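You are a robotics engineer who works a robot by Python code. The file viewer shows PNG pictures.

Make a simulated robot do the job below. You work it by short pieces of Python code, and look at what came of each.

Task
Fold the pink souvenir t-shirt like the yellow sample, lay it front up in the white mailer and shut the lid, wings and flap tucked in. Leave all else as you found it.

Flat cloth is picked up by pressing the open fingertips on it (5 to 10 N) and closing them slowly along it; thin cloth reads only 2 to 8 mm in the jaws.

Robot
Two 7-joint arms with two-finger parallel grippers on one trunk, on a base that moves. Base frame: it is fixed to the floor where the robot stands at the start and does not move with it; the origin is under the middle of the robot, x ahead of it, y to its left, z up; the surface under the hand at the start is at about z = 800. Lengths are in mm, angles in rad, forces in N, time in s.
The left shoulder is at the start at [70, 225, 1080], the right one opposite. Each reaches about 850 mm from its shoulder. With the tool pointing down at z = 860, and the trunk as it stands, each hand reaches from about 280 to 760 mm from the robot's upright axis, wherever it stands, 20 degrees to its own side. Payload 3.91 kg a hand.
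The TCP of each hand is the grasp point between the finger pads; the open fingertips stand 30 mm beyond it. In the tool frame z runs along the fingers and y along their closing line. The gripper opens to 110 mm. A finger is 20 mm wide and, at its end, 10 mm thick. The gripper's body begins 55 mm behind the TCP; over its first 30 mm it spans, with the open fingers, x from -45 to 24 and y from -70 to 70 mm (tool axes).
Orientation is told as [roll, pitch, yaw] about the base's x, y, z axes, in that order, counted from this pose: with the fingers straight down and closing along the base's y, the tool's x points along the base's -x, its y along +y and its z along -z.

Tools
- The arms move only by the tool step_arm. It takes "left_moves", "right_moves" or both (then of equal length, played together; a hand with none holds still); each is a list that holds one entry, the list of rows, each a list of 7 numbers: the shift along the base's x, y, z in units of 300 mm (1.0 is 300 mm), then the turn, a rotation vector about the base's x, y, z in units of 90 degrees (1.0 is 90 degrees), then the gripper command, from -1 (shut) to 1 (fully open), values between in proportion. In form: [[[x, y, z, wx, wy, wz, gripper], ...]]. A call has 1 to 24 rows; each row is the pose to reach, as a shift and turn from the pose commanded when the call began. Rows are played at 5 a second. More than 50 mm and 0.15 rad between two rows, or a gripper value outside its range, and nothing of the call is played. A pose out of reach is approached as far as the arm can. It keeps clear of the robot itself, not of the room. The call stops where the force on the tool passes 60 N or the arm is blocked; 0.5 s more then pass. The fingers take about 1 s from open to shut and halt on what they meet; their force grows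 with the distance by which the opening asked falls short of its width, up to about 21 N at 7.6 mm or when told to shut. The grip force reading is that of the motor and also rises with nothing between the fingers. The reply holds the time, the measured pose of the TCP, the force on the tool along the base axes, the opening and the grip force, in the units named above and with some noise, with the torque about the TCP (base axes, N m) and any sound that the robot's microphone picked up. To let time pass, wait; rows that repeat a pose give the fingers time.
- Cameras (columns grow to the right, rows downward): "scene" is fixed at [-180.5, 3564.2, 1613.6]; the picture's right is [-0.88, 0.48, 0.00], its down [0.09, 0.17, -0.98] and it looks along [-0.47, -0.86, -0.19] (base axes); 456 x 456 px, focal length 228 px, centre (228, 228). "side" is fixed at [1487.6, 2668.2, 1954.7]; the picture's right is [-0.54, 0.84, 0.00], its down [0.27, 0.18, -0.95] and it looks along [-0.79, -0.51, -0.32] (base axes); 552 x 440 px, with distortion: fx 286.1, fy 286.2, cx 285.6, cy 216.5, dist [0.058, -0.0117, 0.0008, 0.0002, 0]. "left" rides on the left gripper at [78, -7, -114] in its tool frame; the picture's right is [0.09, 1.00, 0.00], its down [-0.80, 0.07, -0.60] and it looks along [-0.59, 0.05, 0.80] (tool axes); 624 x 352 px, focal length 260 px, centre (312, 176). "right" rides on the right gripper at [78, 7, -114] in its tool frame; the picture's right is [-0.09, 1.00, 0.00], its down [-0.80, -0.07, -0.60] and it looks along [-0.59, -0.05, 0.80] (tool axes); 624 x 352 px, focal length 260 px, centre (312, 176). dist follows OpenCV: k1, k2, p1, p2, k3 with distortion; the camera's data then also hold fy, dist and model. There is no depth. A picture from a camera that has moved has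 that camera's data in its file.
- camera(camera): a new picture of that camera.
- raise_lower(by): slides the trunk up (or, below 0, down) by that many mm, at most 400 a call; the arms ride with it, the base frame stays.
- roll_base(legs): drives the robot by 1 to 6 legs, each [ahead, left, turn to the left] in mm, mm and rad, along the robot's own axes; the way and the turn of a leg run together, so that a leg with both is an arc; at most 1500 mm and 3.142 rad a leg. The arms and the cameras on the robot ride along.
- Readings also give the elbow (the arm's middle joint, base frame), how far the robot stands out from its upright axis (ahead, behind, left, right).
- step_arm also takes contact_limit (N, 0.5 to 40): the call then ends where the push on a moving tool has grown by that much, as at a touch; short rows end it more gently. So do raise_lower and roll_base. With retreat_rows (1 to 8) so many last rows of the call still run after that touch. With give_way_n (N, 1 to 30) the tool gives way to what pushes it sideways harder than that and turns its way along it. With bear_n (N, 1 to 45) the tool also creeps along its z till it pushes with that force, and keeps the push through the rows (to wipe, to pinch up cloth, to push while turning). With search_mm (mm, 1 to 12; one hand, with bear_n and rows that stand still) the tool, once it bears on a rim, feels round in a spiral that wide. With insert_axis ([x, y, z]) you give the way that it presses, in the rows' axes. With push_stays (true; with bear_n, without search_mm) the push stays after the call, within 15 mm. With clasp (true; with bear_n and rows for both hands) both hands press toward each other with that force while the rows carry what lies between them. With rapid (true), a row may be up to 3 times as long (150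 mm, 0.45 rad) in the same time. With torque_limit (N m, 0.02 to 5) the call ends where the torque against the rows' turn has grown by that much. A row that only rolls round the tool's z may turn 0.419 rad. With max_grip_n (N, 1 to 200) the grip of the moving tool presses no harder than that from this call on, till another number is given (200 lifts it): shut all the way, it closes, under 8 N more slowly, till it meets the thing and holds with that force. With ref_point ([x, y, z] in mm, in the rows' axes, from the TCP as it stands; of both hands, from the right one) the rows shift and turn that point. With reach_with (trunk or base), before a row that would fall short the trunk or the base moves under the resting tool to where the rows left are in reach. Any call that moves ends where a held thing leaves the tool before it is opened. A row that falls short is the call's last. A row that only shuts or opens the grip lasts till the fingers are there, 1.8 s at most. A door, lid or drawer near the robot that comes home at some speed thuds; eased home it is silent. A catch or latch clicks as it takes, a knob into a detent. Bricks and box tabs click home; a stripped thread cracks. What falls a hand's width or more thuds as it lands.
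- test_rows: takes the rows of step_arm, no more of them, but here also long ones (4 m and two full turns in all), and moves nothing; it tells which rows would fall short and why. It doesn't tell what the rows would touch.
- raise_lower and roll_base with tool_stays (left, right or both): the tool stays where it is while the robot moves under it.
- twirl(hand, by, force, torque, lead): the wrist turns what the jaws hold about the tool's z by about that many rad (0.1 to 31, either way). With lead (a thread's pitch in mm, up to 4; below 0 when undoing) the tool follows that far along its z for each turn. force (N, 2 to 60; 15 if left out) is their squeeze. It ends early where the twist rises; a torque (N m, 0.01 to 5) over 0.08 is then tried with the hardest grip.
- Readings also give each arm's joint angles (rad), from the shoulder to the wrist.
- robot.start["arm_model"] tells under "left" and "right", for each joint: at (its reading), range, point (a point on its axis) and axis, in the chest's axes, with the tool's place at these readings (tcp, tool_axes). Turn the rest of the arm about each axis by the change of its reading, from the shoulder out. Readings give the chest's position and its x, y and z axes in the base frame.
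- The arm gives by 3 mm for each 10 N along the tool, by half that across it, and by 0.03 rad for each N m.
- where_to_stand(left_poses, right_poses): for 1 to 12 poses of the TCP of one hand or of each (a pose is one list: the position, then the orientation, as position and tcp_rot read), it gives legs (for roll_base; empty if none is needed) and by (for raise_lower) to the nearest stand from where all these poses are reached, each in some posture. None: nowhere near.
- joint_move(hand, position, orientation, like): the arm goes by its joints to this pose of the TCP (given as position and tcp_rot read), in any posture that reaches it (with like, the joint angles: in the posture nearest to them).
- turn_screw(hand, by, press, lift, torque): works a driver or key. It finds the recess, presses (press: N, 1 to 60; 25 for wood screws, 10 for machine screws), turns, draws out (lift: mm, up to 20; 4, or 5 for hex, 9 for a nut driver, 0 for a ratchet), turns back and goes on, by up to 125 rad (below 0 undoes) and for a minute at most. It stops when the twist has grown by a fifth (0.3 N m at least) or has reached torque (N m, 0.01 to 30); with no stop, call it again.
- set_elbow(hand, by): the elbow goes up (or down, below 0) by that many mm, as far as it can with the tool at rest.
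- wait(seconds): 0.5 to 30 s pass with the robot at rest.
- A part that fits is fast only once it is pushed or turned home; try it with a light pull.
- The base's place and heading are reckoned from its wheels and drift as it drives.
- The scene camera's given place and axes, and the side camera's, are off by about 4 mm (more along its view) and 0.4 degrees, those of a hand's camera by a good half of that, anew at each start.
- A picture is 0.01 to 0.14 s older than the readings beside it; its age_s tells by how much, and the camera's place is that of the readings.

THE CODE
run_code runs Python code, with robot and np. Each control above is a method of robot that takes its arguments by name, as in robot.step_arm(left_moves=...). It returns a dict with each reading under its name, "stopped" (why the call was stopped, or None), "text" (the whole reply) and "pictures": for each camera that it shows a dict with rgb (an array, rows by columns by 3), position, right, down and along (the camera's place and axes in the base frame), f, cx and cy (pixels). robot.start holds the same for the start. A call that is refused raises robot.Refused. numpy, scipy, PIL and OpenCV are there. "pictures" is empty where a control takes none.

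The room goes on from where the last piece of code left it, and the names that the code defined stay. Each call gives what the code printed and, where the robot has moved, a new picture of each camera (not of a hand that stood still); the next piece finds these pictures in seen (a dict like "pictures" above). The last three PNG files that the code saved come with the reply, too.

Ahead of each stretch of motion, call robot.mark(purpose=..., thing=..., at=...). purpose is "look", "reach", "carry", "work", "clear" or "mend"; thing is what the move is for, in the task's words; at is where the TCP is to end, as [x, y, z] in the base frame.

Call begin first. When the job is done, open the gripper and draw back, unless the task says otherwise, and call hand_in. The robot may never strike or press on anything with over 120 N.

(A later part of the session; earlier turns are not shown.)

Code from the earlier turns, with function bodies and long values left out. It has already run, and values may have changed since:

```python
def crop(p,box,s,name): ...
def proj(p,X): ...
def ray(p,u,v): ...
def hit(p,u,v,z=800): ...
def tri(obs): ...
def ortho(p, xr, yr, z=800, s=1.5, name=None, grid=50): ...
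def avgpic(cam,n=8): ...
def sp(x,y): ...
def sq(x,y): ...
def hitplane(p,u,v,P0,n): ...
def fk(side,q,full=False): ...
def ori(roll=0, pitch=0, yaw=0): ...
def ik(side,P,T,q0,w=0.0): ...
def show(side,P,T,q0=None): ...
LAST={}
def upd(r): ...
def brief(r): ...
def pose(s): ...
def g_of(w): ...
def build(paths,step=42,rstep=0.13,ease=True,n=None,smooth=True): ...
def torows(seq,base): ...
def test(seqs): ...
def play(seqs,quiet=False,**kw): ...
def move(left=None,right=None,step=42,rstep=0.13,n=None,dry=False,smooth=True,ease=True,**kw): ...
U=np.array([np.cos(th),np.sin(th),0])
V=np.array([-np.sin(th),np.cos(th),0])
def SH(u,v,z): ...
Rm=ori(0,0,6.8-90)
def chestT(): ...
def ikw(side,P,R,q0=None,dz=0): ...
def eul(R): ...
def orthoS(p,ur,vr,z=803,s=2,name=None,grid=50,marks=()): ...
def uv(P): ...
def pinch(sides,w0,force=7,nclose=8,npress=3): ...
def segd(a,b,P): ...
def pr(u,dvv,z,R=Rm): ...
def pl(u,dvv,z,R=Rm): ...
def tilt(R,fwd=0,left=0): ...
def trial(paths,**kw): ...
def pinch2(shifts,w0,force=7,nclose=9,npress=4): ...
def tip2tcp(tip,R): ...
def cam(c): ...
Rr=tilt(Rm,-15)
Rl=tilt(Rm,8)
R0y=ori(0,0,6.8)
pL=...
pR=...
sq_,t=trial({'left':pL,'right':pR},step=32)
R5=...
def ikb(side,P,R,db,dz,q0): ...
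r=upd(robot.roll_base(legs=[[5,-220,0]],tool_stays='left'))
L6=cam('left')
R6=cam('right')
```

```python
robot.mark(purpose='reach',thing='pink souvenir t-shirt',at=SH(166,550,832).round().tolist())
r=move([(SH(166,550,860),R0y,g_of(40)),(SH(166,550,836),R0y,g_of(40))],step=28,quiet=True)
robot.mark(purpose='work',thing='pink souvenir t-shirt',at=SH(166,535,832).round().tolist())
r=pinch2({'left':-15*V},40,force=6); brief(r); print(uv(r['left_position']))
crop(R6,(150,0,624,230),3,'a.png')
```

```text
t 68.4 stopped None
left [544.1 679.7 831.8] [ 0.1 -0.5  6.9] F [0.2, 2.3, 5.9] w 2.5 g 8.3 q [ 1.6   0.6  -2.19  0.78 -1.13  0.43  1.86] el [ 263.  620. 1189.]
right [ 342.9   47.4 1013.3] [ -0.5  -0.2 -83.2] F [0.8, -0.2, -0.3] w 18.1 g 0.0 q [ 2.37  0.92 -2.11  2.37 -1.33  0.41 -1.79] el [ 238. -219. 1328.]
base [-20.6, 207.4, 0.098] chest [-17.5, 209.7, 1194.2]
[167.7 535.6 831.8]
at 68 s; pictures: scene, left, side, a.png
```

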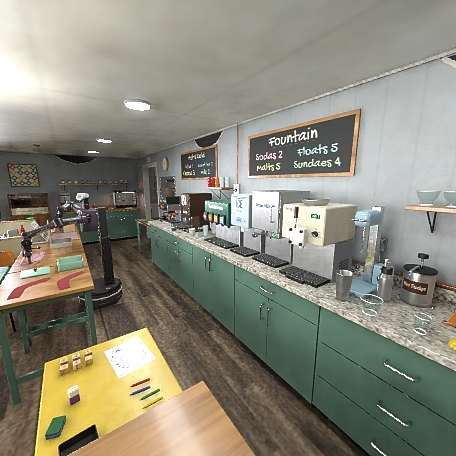

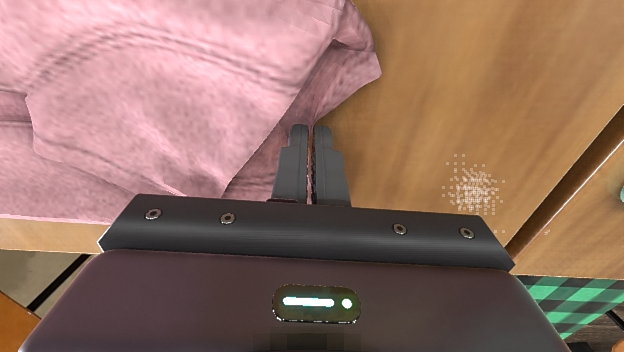

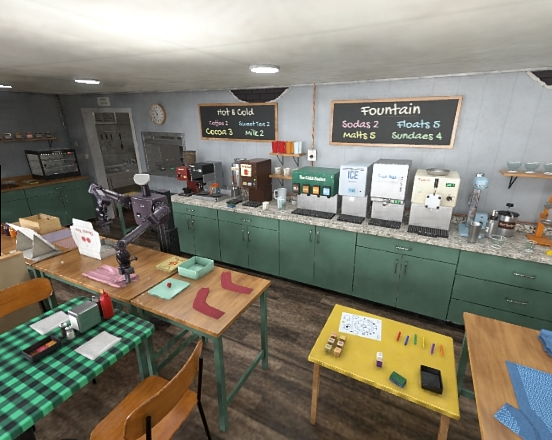

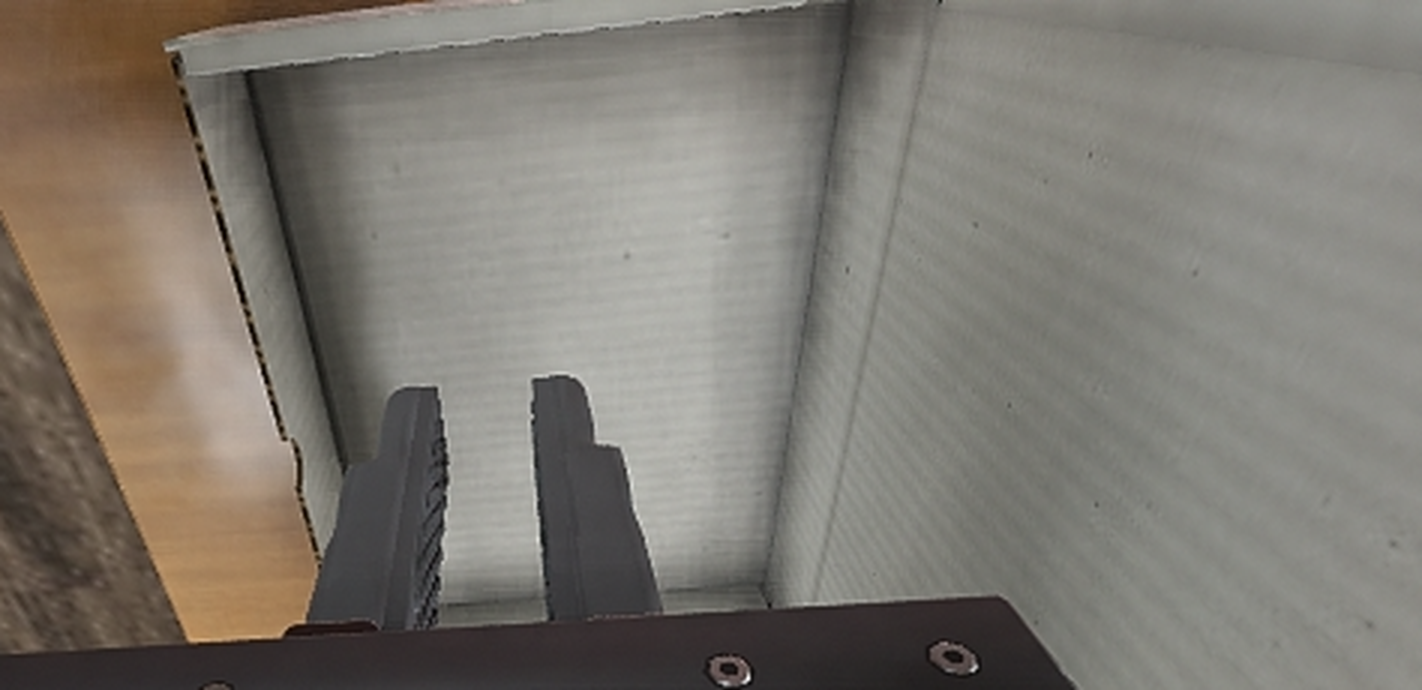

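```python
def arcpt(ph,v0=535,v1=148,h=168):
    f=ph/180; c,s_=np.cos(np.radians(ph)),np.sin(np.radians(ph))
    return (tip2tcp(SH(167-5*f,(v0+v1)/2+(v0-v1)/2*c,802+h*s_+18*f),R0y),R0y,-1)
sq_,t=trial({'left':[arcpt(p) for p in (15,35,55,75,95,115,135,155,170,180)]},step=28); print(t)
if 'short' not in t:
    robot.mark(purpose='work',thing='pink souvenir t-shirt',at=arcpt(180)[0].round().tolist())
    r=move([arcpt(p) for p in (15,35,55,75,95,115)],step=26)
    crop(avgpic('side',8),(60,200,200,300),9,'c.png')
```

```text
every row is in reach
t 72.5 stopped None
left [573.3 403.3 998.5] [0.1 0.4 6.9] F [-0.4, -0.2, -0.2] w 2.5 g 8.6 q [ 1.98  0.2  -2.17  1.07 -1.31  0.6   2.41] el [ 296.  511. 1302.]
right [ 342.1   46.8 1012. ] [ -0.5  -0.1 -83.2] F [0.4, 0.0, 0.6] w 18.1 g 0.1 q [ 2.37  0.92 -2.11  2.37 -1.33  0.41 -1.79] el [ 237. -219. 1325.]
base [-20.6, 207.4, 0.098] chest [-16.8, 209.1, 1194.3]
at 73 s; pictures: scene, left, side, c.png
```

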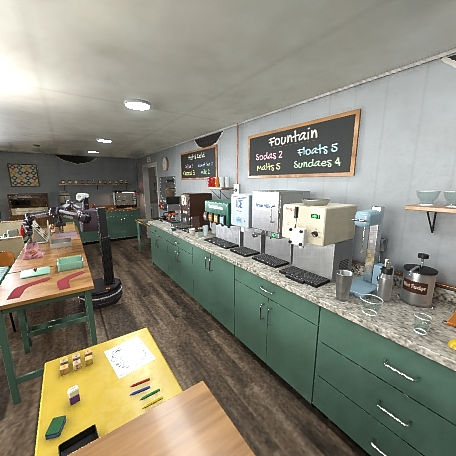

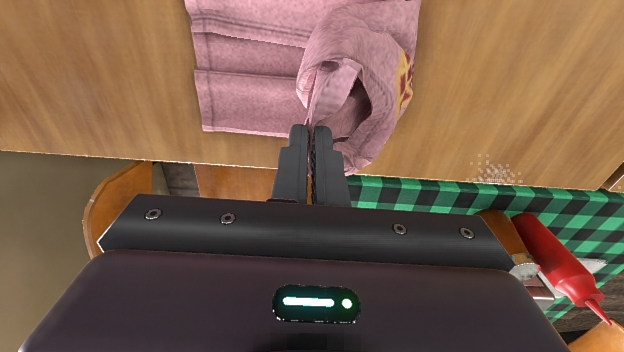

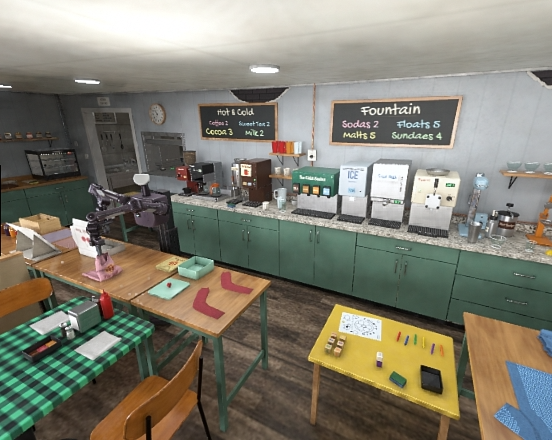

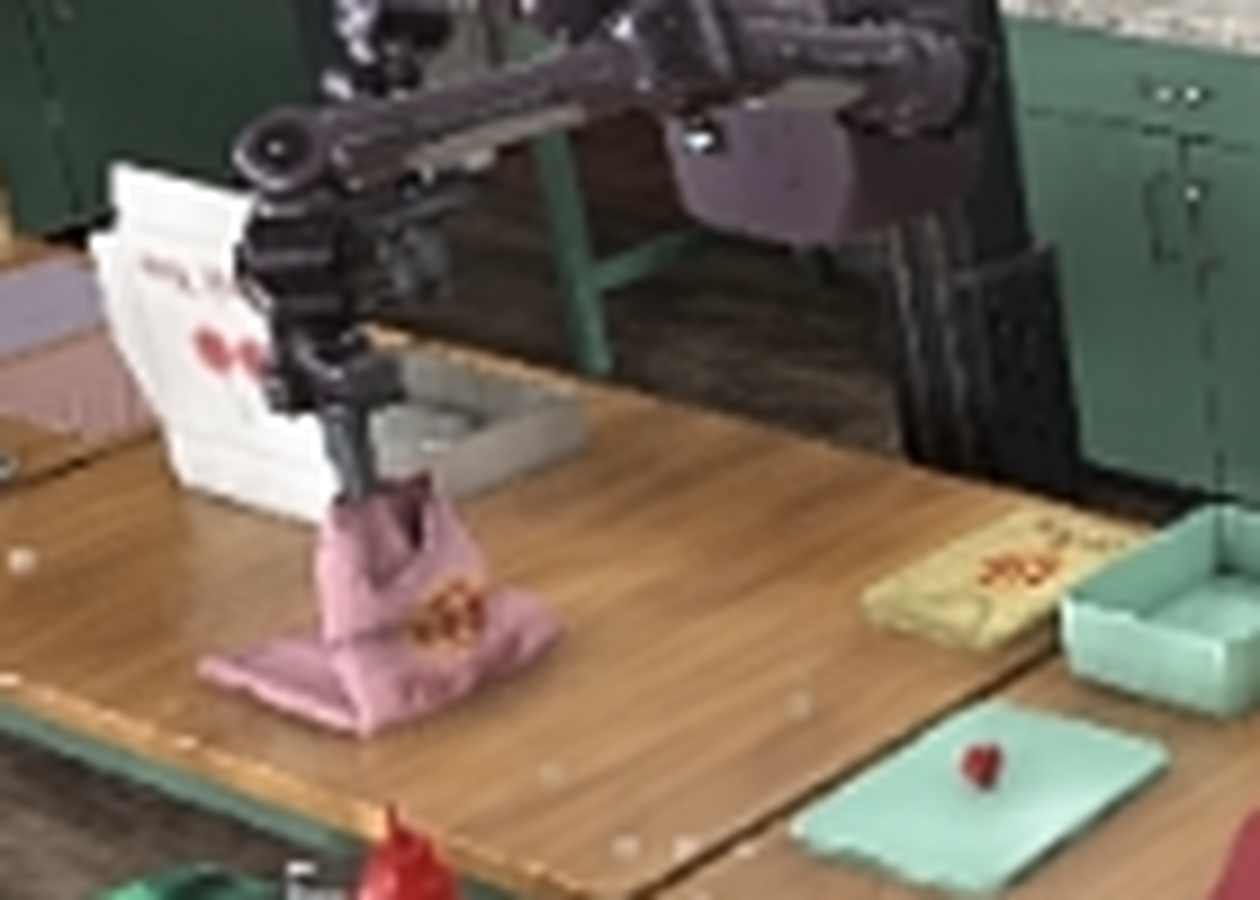

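```python
L7=seen['left']; print([uv(hit(L7,*q,808)) for q in [(203,131),(195,70),(193,30)]])
r=move([arcpt(p) for p in (130,145,160,172,180)],step=20)
L7=cam('left'); orthoS(L7,(0,320),(0,420),z=820,s=2.5,name='a.png')
crop(avgpic('side',8),(60,200,200,300),9,'c.png')
```

```text
[array([249.1, 124.5, 808. ]), array([173.9, 127.2, 808. ]), array([134.2, 131.9, 808. ])]
t 75.1 stopped None
left [583.2 294.1 844.4] [-0.2  0.1  6.8] F [-1.0, 0.9, 0.3] w 2.5 g 7.9 q [ 1.61 -0.12 -2.18  0.73 -1.16  0.48  2.52] el [ 325.  421. 1192.]
right [ 342.1   46.6 1012. ] [ -0.5  -0.1 -83.2] F [0.8, 0.3, 0.0] w 18.1 g 0.1 q [ 2.37  0.92 -2.11  2.37 -1.34  0.41 -1.79] el [ 237. -219. 1325.]
base [-20.6, 207.4, 0.098] chest [-16.2, 208.0, 1194.5]
at 75 s; pictures: scene, left, side, a.png, c.png
```

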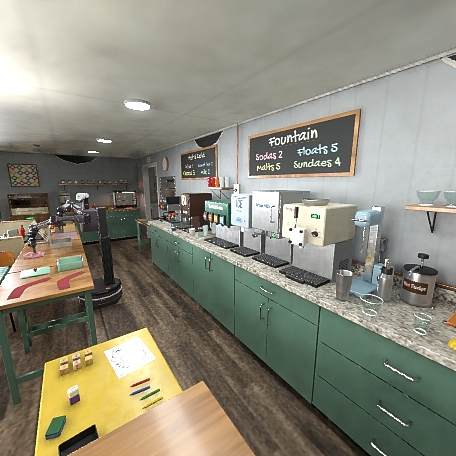

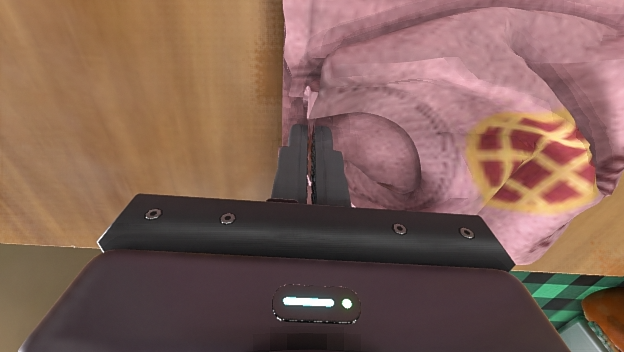

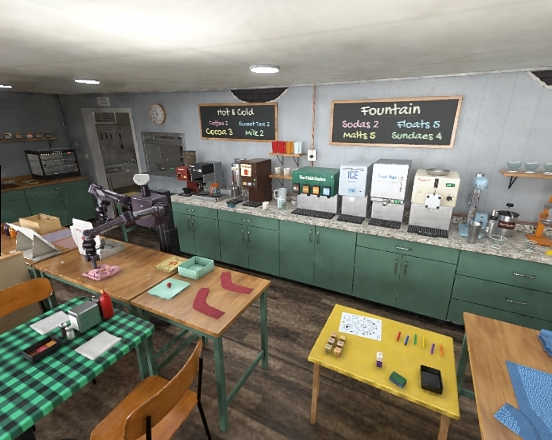

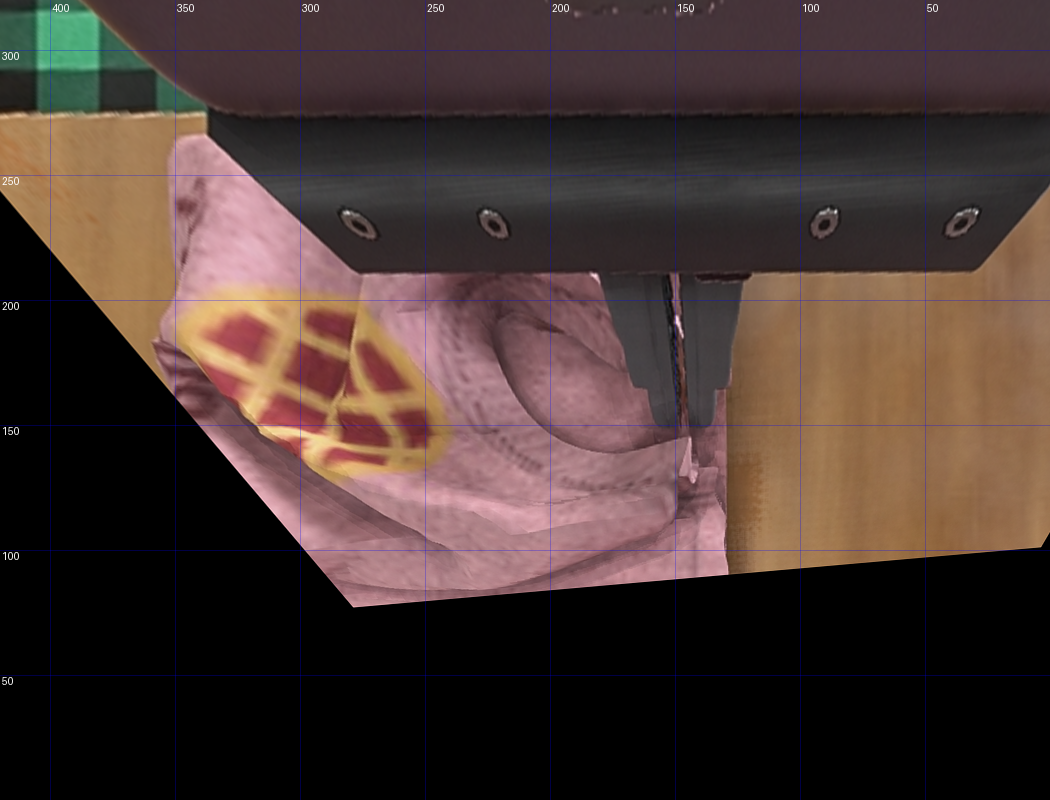

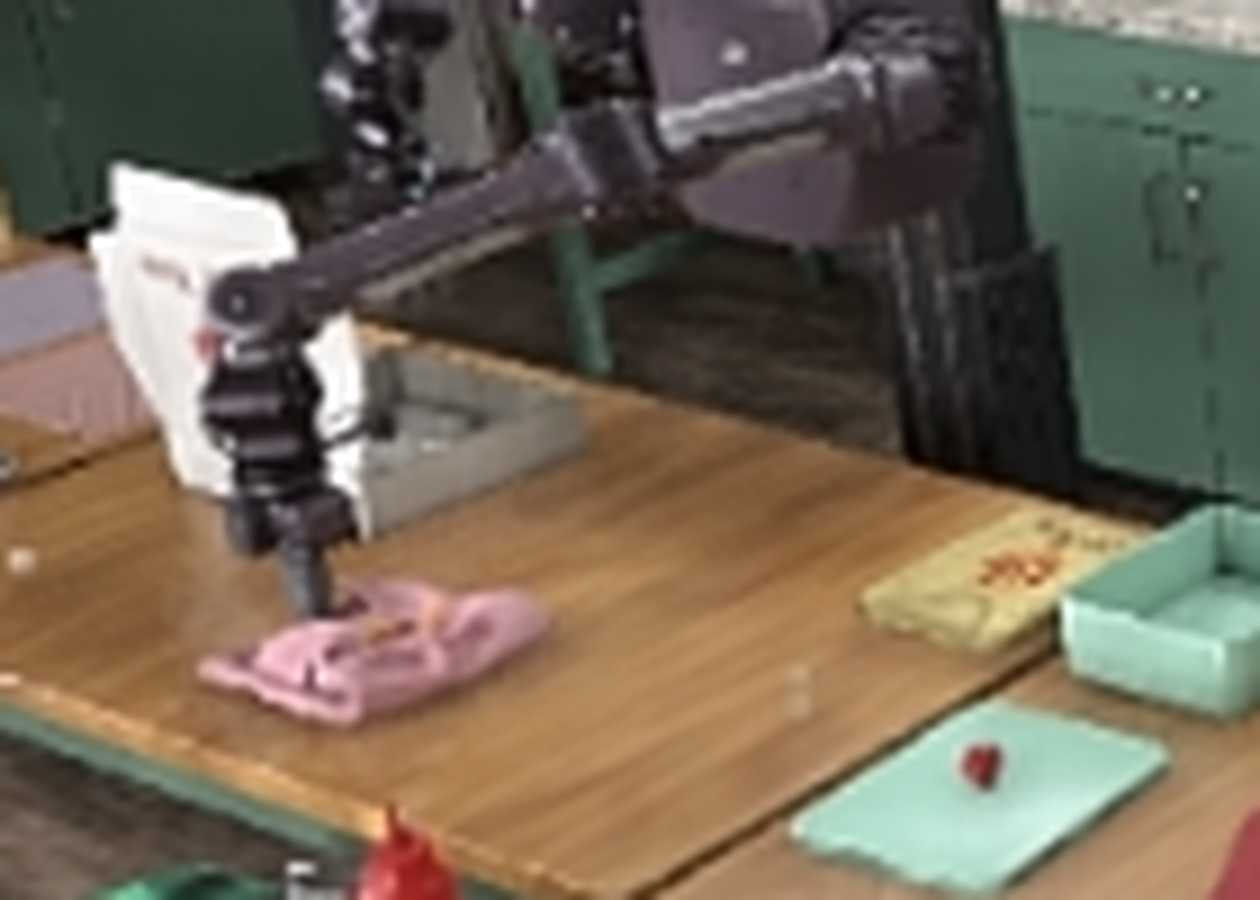

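```python
S7=avgpic('side',20); C7=avgpic('scene',20)
crop(S7,(76,255,130,287),24,'a.png'); crop(C7,(15,238,60,265),28,'b.png'); crop(L7,(250,0,624,280),3.4,'c.png')
```

```text
at 75 s; pictures: a.png, b.png, c.png
```

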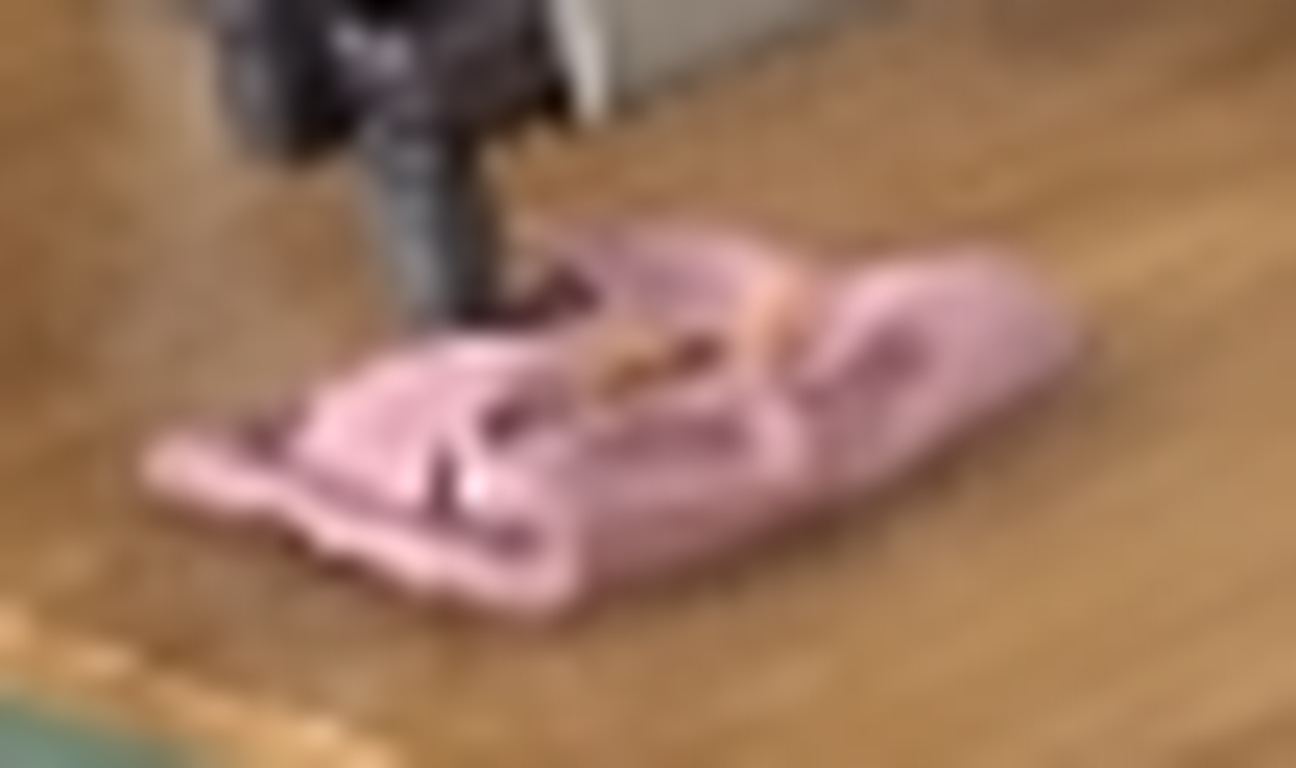

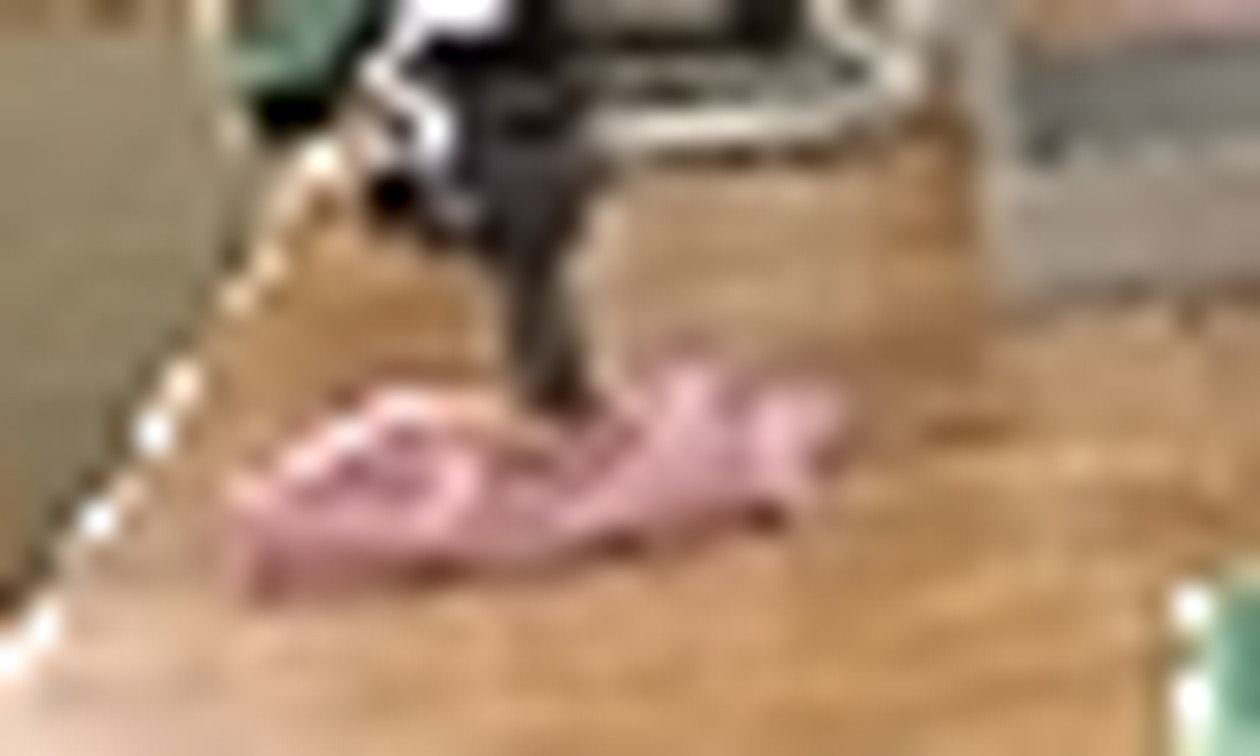

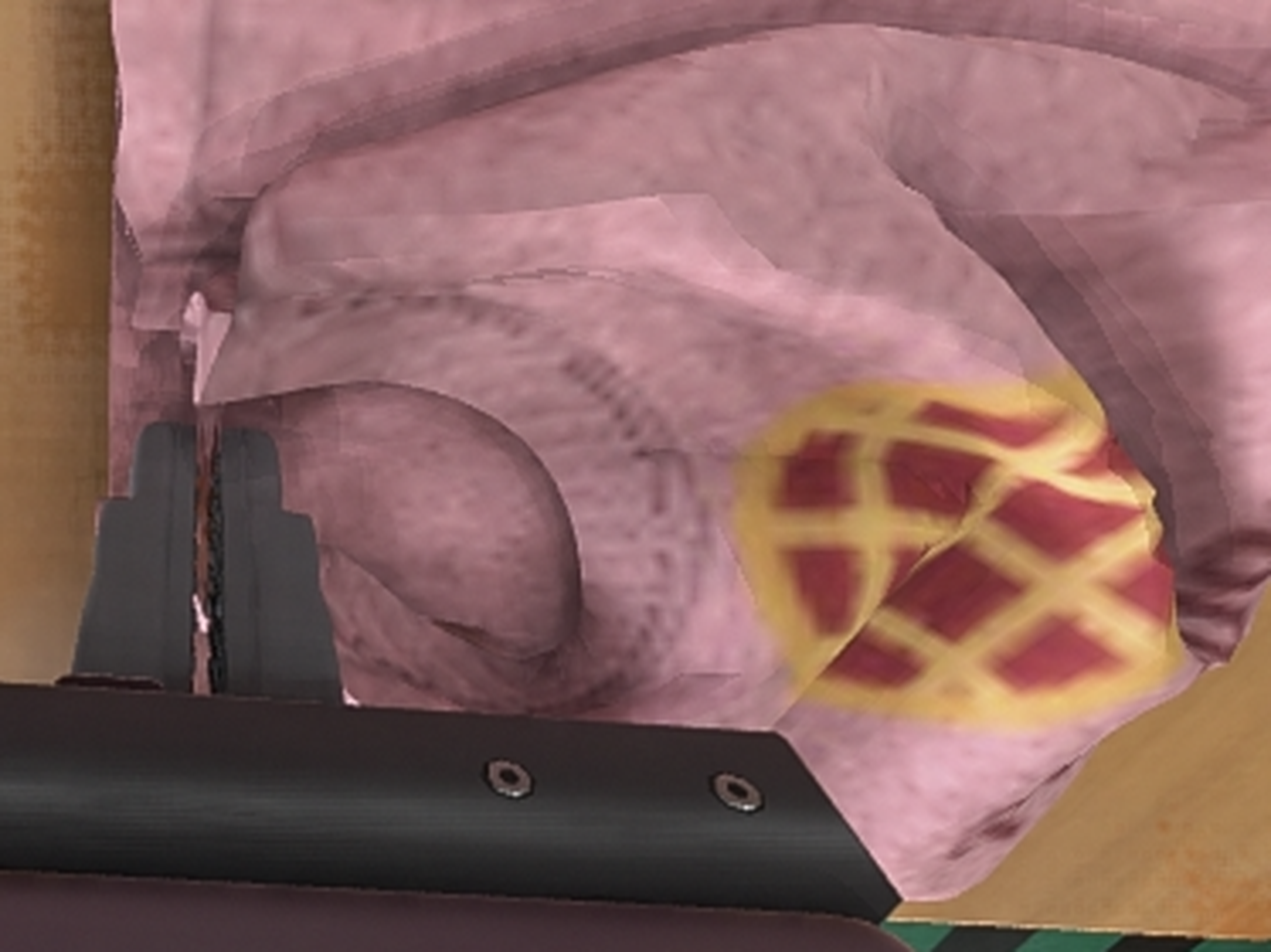

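```python
robot.mark(purpose='clear',thing='pink souvenir t-shirt',at=SH(125,250,1000).round().tolist())
r=move([(tip2tcp(SH(162,147,818),R0y),R0y,g_of(14)),(tip2tcp(SH(162,145,819),R0y),R0y,g_of(16))],n=4,ease=False,quiet=True); print(r['left_width'])
Rl=tilt(R0y,0,-6)
pL=[(tip2tcp(SH(162,116,820),Rl),Rl,g_of(16)),(tip2tcp(SH(160,116,865),Rl),Rl,g_of(16)),(SH(145,180,970),R0y,g_of(50)),(SH(120,250,1000),R0y,g_of(100))]
sq_,t=trial({'left':pL},step=32); print(t)
if 'short' not in t and r['left_width']>9:
    r=play(sq_)
    L8=avgpic('left',3); orthoS(L8,(0,320),(50,450),z=830,s=2.8,name='a.png'); crop(L8,(150,0,480,210),4,'b.png')
    crop(avgpic('side',16),(76,255,130,287),24,'c.png')
```

```text
15.9
every row is in reach
t 80.2 stopped None
left [ 531.2  394.1 1001.6] [-0.1 -0.3  6.8] F [0.1, -0.7, 0.5] w 100.1 g 0.1 q [ 2.02  0.33 -2.08  1.34 -1.32  0.48  2.55] el [ 281.  546. 1314.]
right [ 341.9   47.  1012. ] [ -0.5  -0.1 -83.2] F [0.6, -0.1, 0.2] w 18.1 g 0.0 q [ 2.37  0.92 -2.11  2.37 -1.33  0.41 -1.79] el [ 238. -220. 1328.]
base [-20.7, 207.4, 0.098] chest [-16.3, 208.5, 1195.3]
at 80 s; pictures: scene, left, side, a.png, b.png, c.png
```

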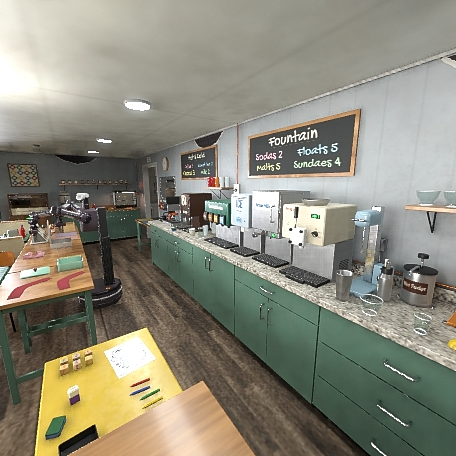

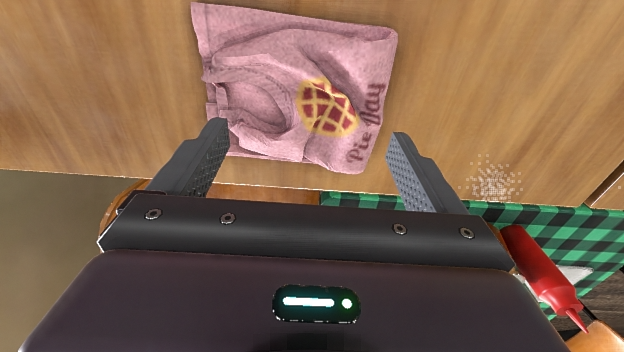

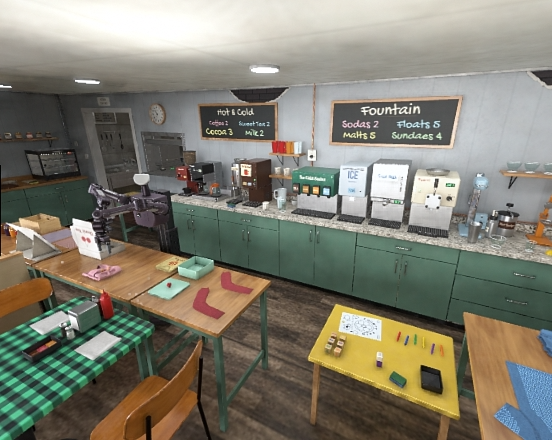

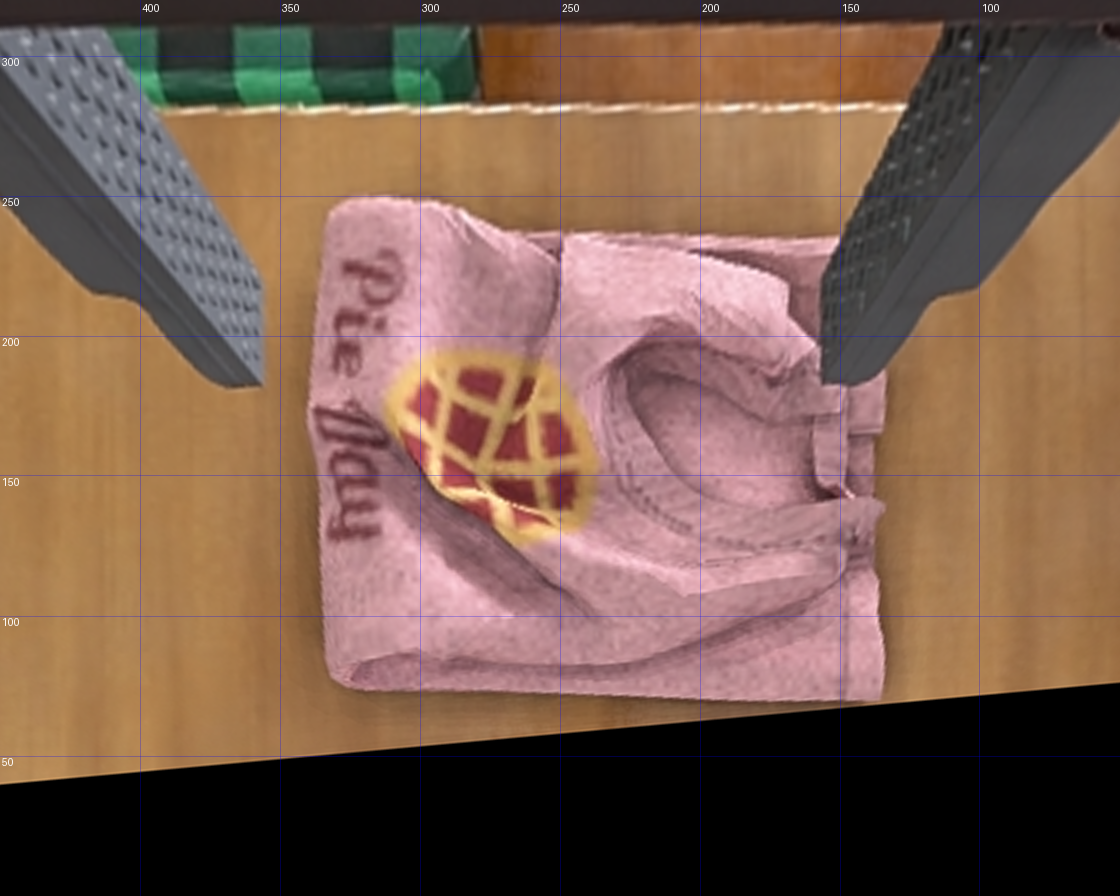

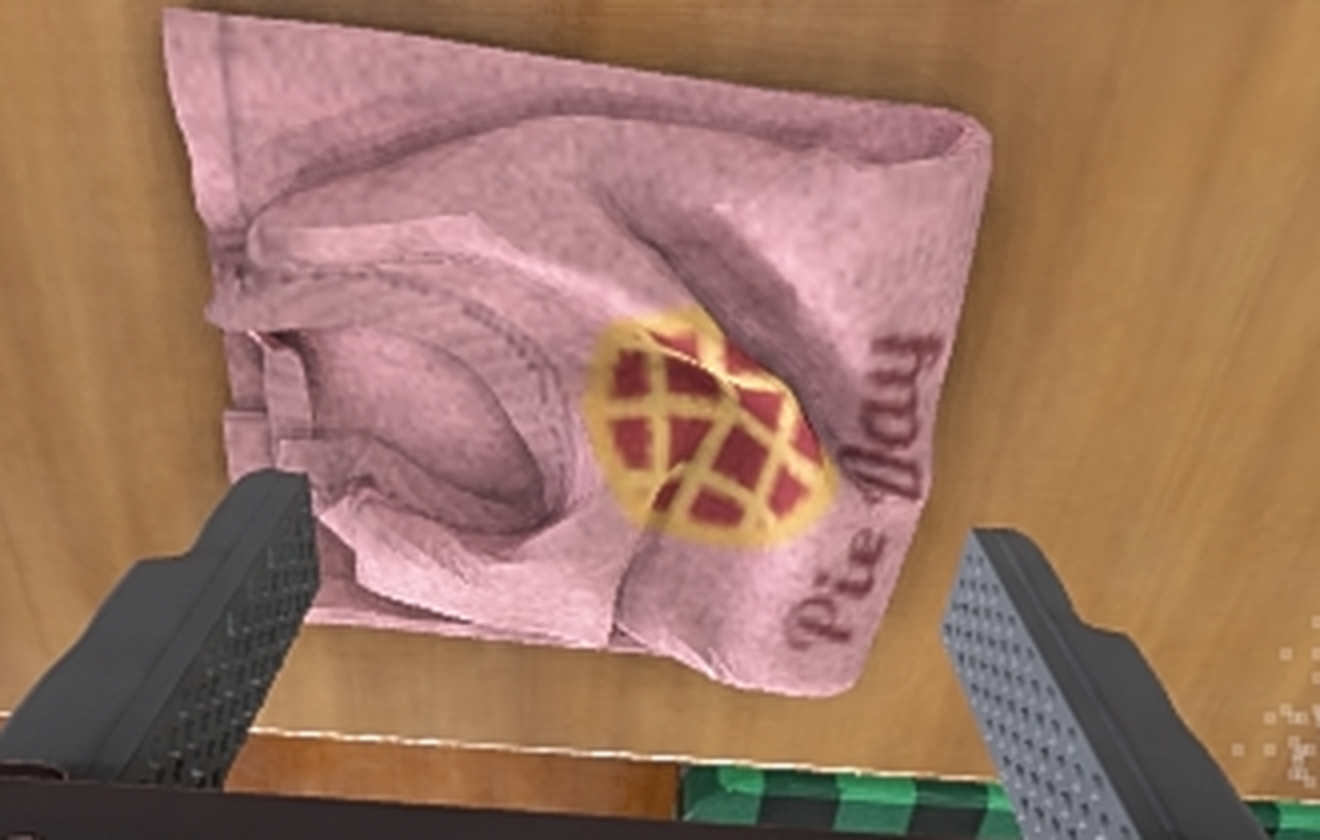

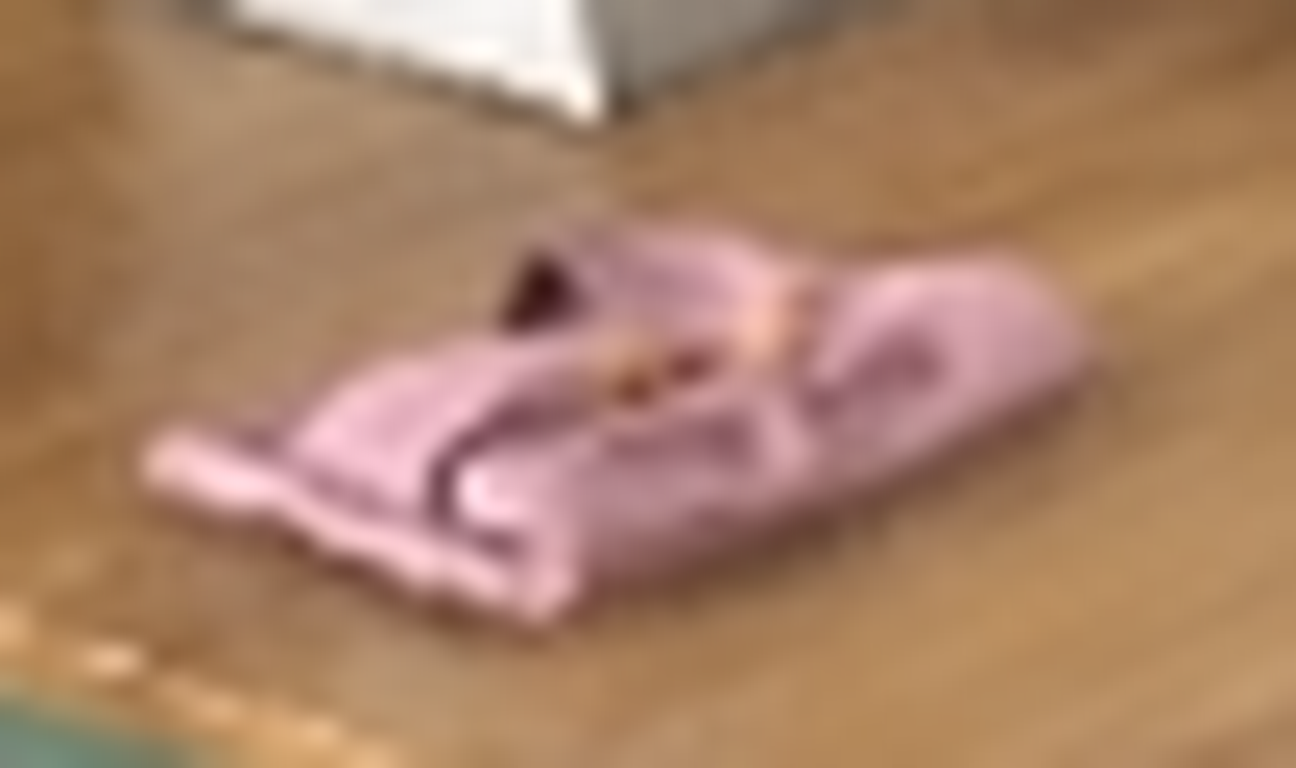

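```python
def a7(x,y): return (L7,250+x/3.4,y/3.4)
def a8(x,y): return (L8,150+x/4,y/4)
for n,p,q in [('logo collar end',(735,490),(585,400)),('logo crease end',(1190,660),(835,490)),('near ridge',(660,195),(470,215)),('neck',(580,570),(545,480)),('logo near',(1075,378),(692,308)),('logo far',(1040,725),(760,545)),('near shoulder',(245,250),(248,240)),('valley end',(880,140),(600,195)),('far neck',(470,630),(470,500))]:
    X,e=tri([a7(*p),a8(*q)]); print(n,uv(X),e)
S8=avgpic('side',16)
def s8(x,y): return (S8,76+x/24,255+y/24)
for n,p,q in [('near ridge',(680,230),(470,215)),('far shoulder',(440,345),(470,575)),('near crease corner',(990,255),(900,170)),('far crease corner',(540,450),(830,690)),('near collar pt',(545,235),(215,315))]:
    X,e=tri([s8(*p),a8(*q)]); print(n,uv(X),e)
```

```text
logo collar end [152.6 237.2 825.9] [array([-1.3,  3.4]), array([ 0.4, -1.8])]
logo crease end [164.1 308.2 848.7] [array([-1.1,  2. ]), array([ 0.3, -1.1])]
near ridge [106.7 205.  828.7] [array([-0.6,  2.9]), array([-0.1, -1.3])]
neck [184.6 226.1 808.1] [array([-2.1,  5. ]), array([ 0.9, -2.9])]
logo near [121.2 263.2 843.4] [array([-0.5,  1.1]), array([ 0.1, -0.5])]
logo far [179.8 290.  851.5] [array([-2.3,  4.4]), array([ 0.8, -2.3])]
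near shoulder [117.7 148.9 831.8] [array([-0.2,  1.8]), array([-0. , -0.8])]
valley end [ 99.5 237.3 820.5] [array([-1.4,  5.5]), array([-0.1, -2.5])]
far neck [191.7 203.1 817.9] [array([-0.8,  1.6]), array([ 0.4, -0.9])]
near ridge [111.7 202.2 842.3] [array([ 1.2, -0. ]), array([-4.7,  6.8])]
far shoulder [201.3 207.5 847.2] [array([-0.2, -0.1]), array([ 0.8, -0.9])]
near crease corner [ 86.7 307.3 845.3] [array([ 0.2, -0.1]), array([-1.1,  1.4])]
far crease corner [233.5 317.4 852.8] [array([0.5, 0. ]), array([-1.7,  2. ])]
near collar pt [132.7 143.1 838.2] [array([-0.7, -0.1]), array([ 2.6, -3.2])]
at 80 s; pictures: none, as the robot has not moved
```

```python
robot.mark(purpose='mend',thing='pink souvenir t-shirt',at=SH(160,178,849).round().tolist())
pL=[(SH(155,190,920),ori(0,0,-70),g_of(10)),(SH(160,178,885),Rm,g_of(2)),(SH(160,178,849),Rm,g_of(2))]
sq_,t=trial({'left':pL},step=26); print(t)
if 'short' not in t:
    r=play(sq_)
    crop(cam('left'),(150,0,480,210),4,'b.png')
```

```text
every row is in reach
t 83.9 stopped None
left [579.8 321.1 848.3] [ -0.1   0.1 -83.3] F [-0.7, -0.5, -1.1] w 1.9 g 0.0 q [ 1.66 -0.02 -2.2   0.86 -1.12  0.47  0.98] el [ 325.  446. 1211.]
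right [ 341.9   46.4 1012.1] [ -0.4  -0.1 -83.2] F [0.7, -0.5, -0.5] w 18.1 g 0.1 q [ 2.37  0.92 -2.11  2.37 -1.33  0.41 -1.79] el [ 238. -220. 1328.]
base [-20.7, 207.4, 0.098] chest [-15.2, 208.6, 1194.8]
at 84 s; pictures: scene, left, side, b.png
```

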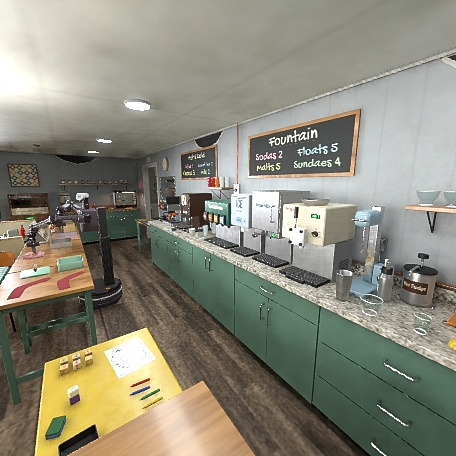

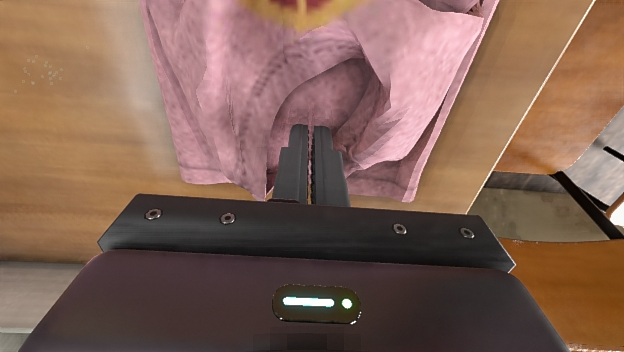

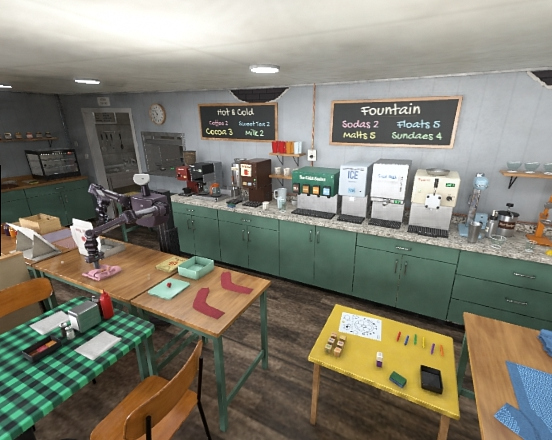

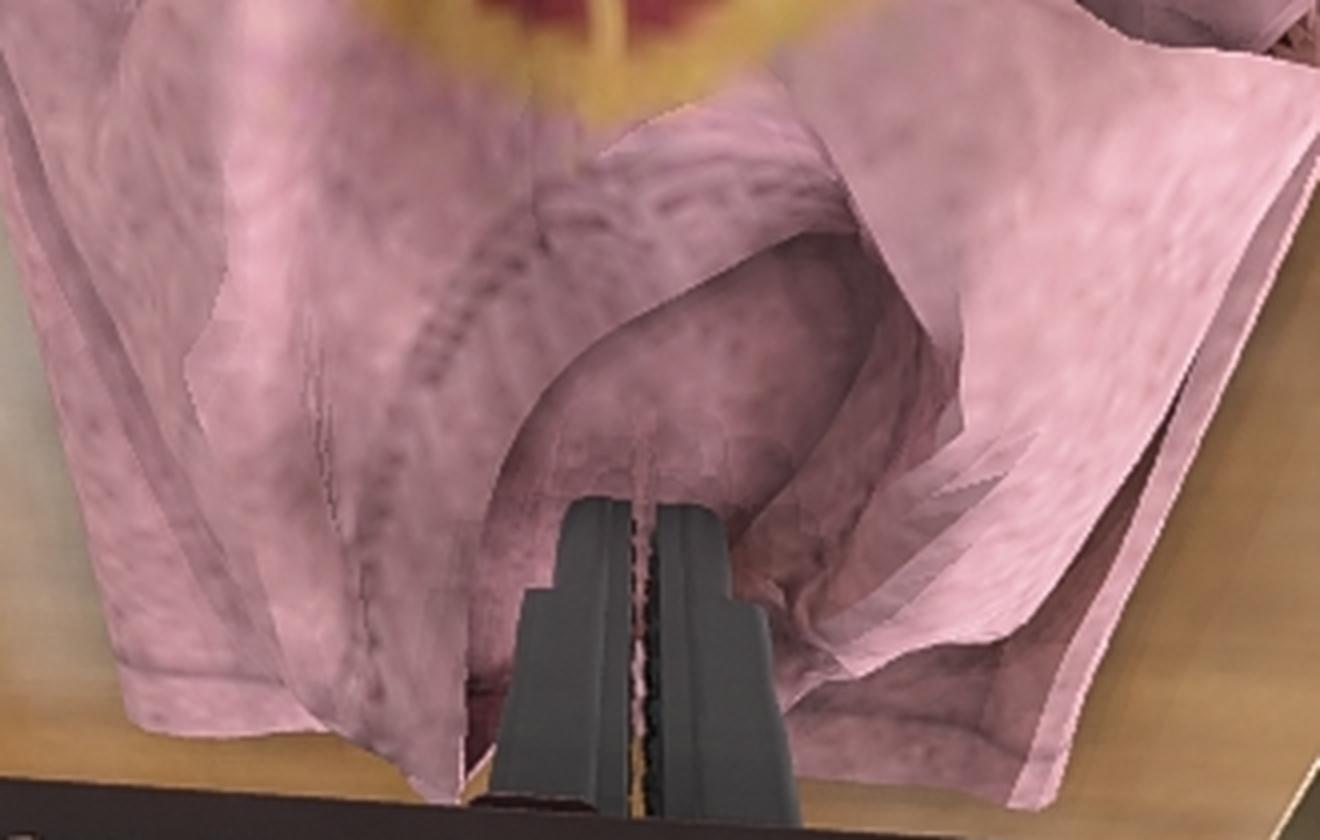

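```python
r=move([(SH(160,170,848),Rm,g_of(78))],n=9,ease=False)
crop(cam('left'),(100,0,530,230),3.2,'b.png'); crop(avgpic('side',16),(76,255,130,287),24,'c.png')
```

```text
t 102.5 stopped None
left [580.  315.1 848.7] [  0.1   0.3 -82.9] F [0.5, 0.2, 0.3] w 78.5 g 0.1 q [ 1.65 -0.04 -2.2   0.84 -1.12  0.47  0.99] el [ 325.  443. 1212.]
right [ 342.1   46.5 1011.9] [ -0.5  -0.1 -83.2] F [0.0, -0.5, -0.5] w 18.1 g 0.1 q [ 2.37  0.92 -2.11  2.37 -1.33  0.41 -1.79] el [ 238. -220. 1328.]
base [-20.6, 207.4, 0.098] chest [-15.0, 208.7, 1194.9]
at 103 s; pictures: scene, left, side, b.png, c.png
```

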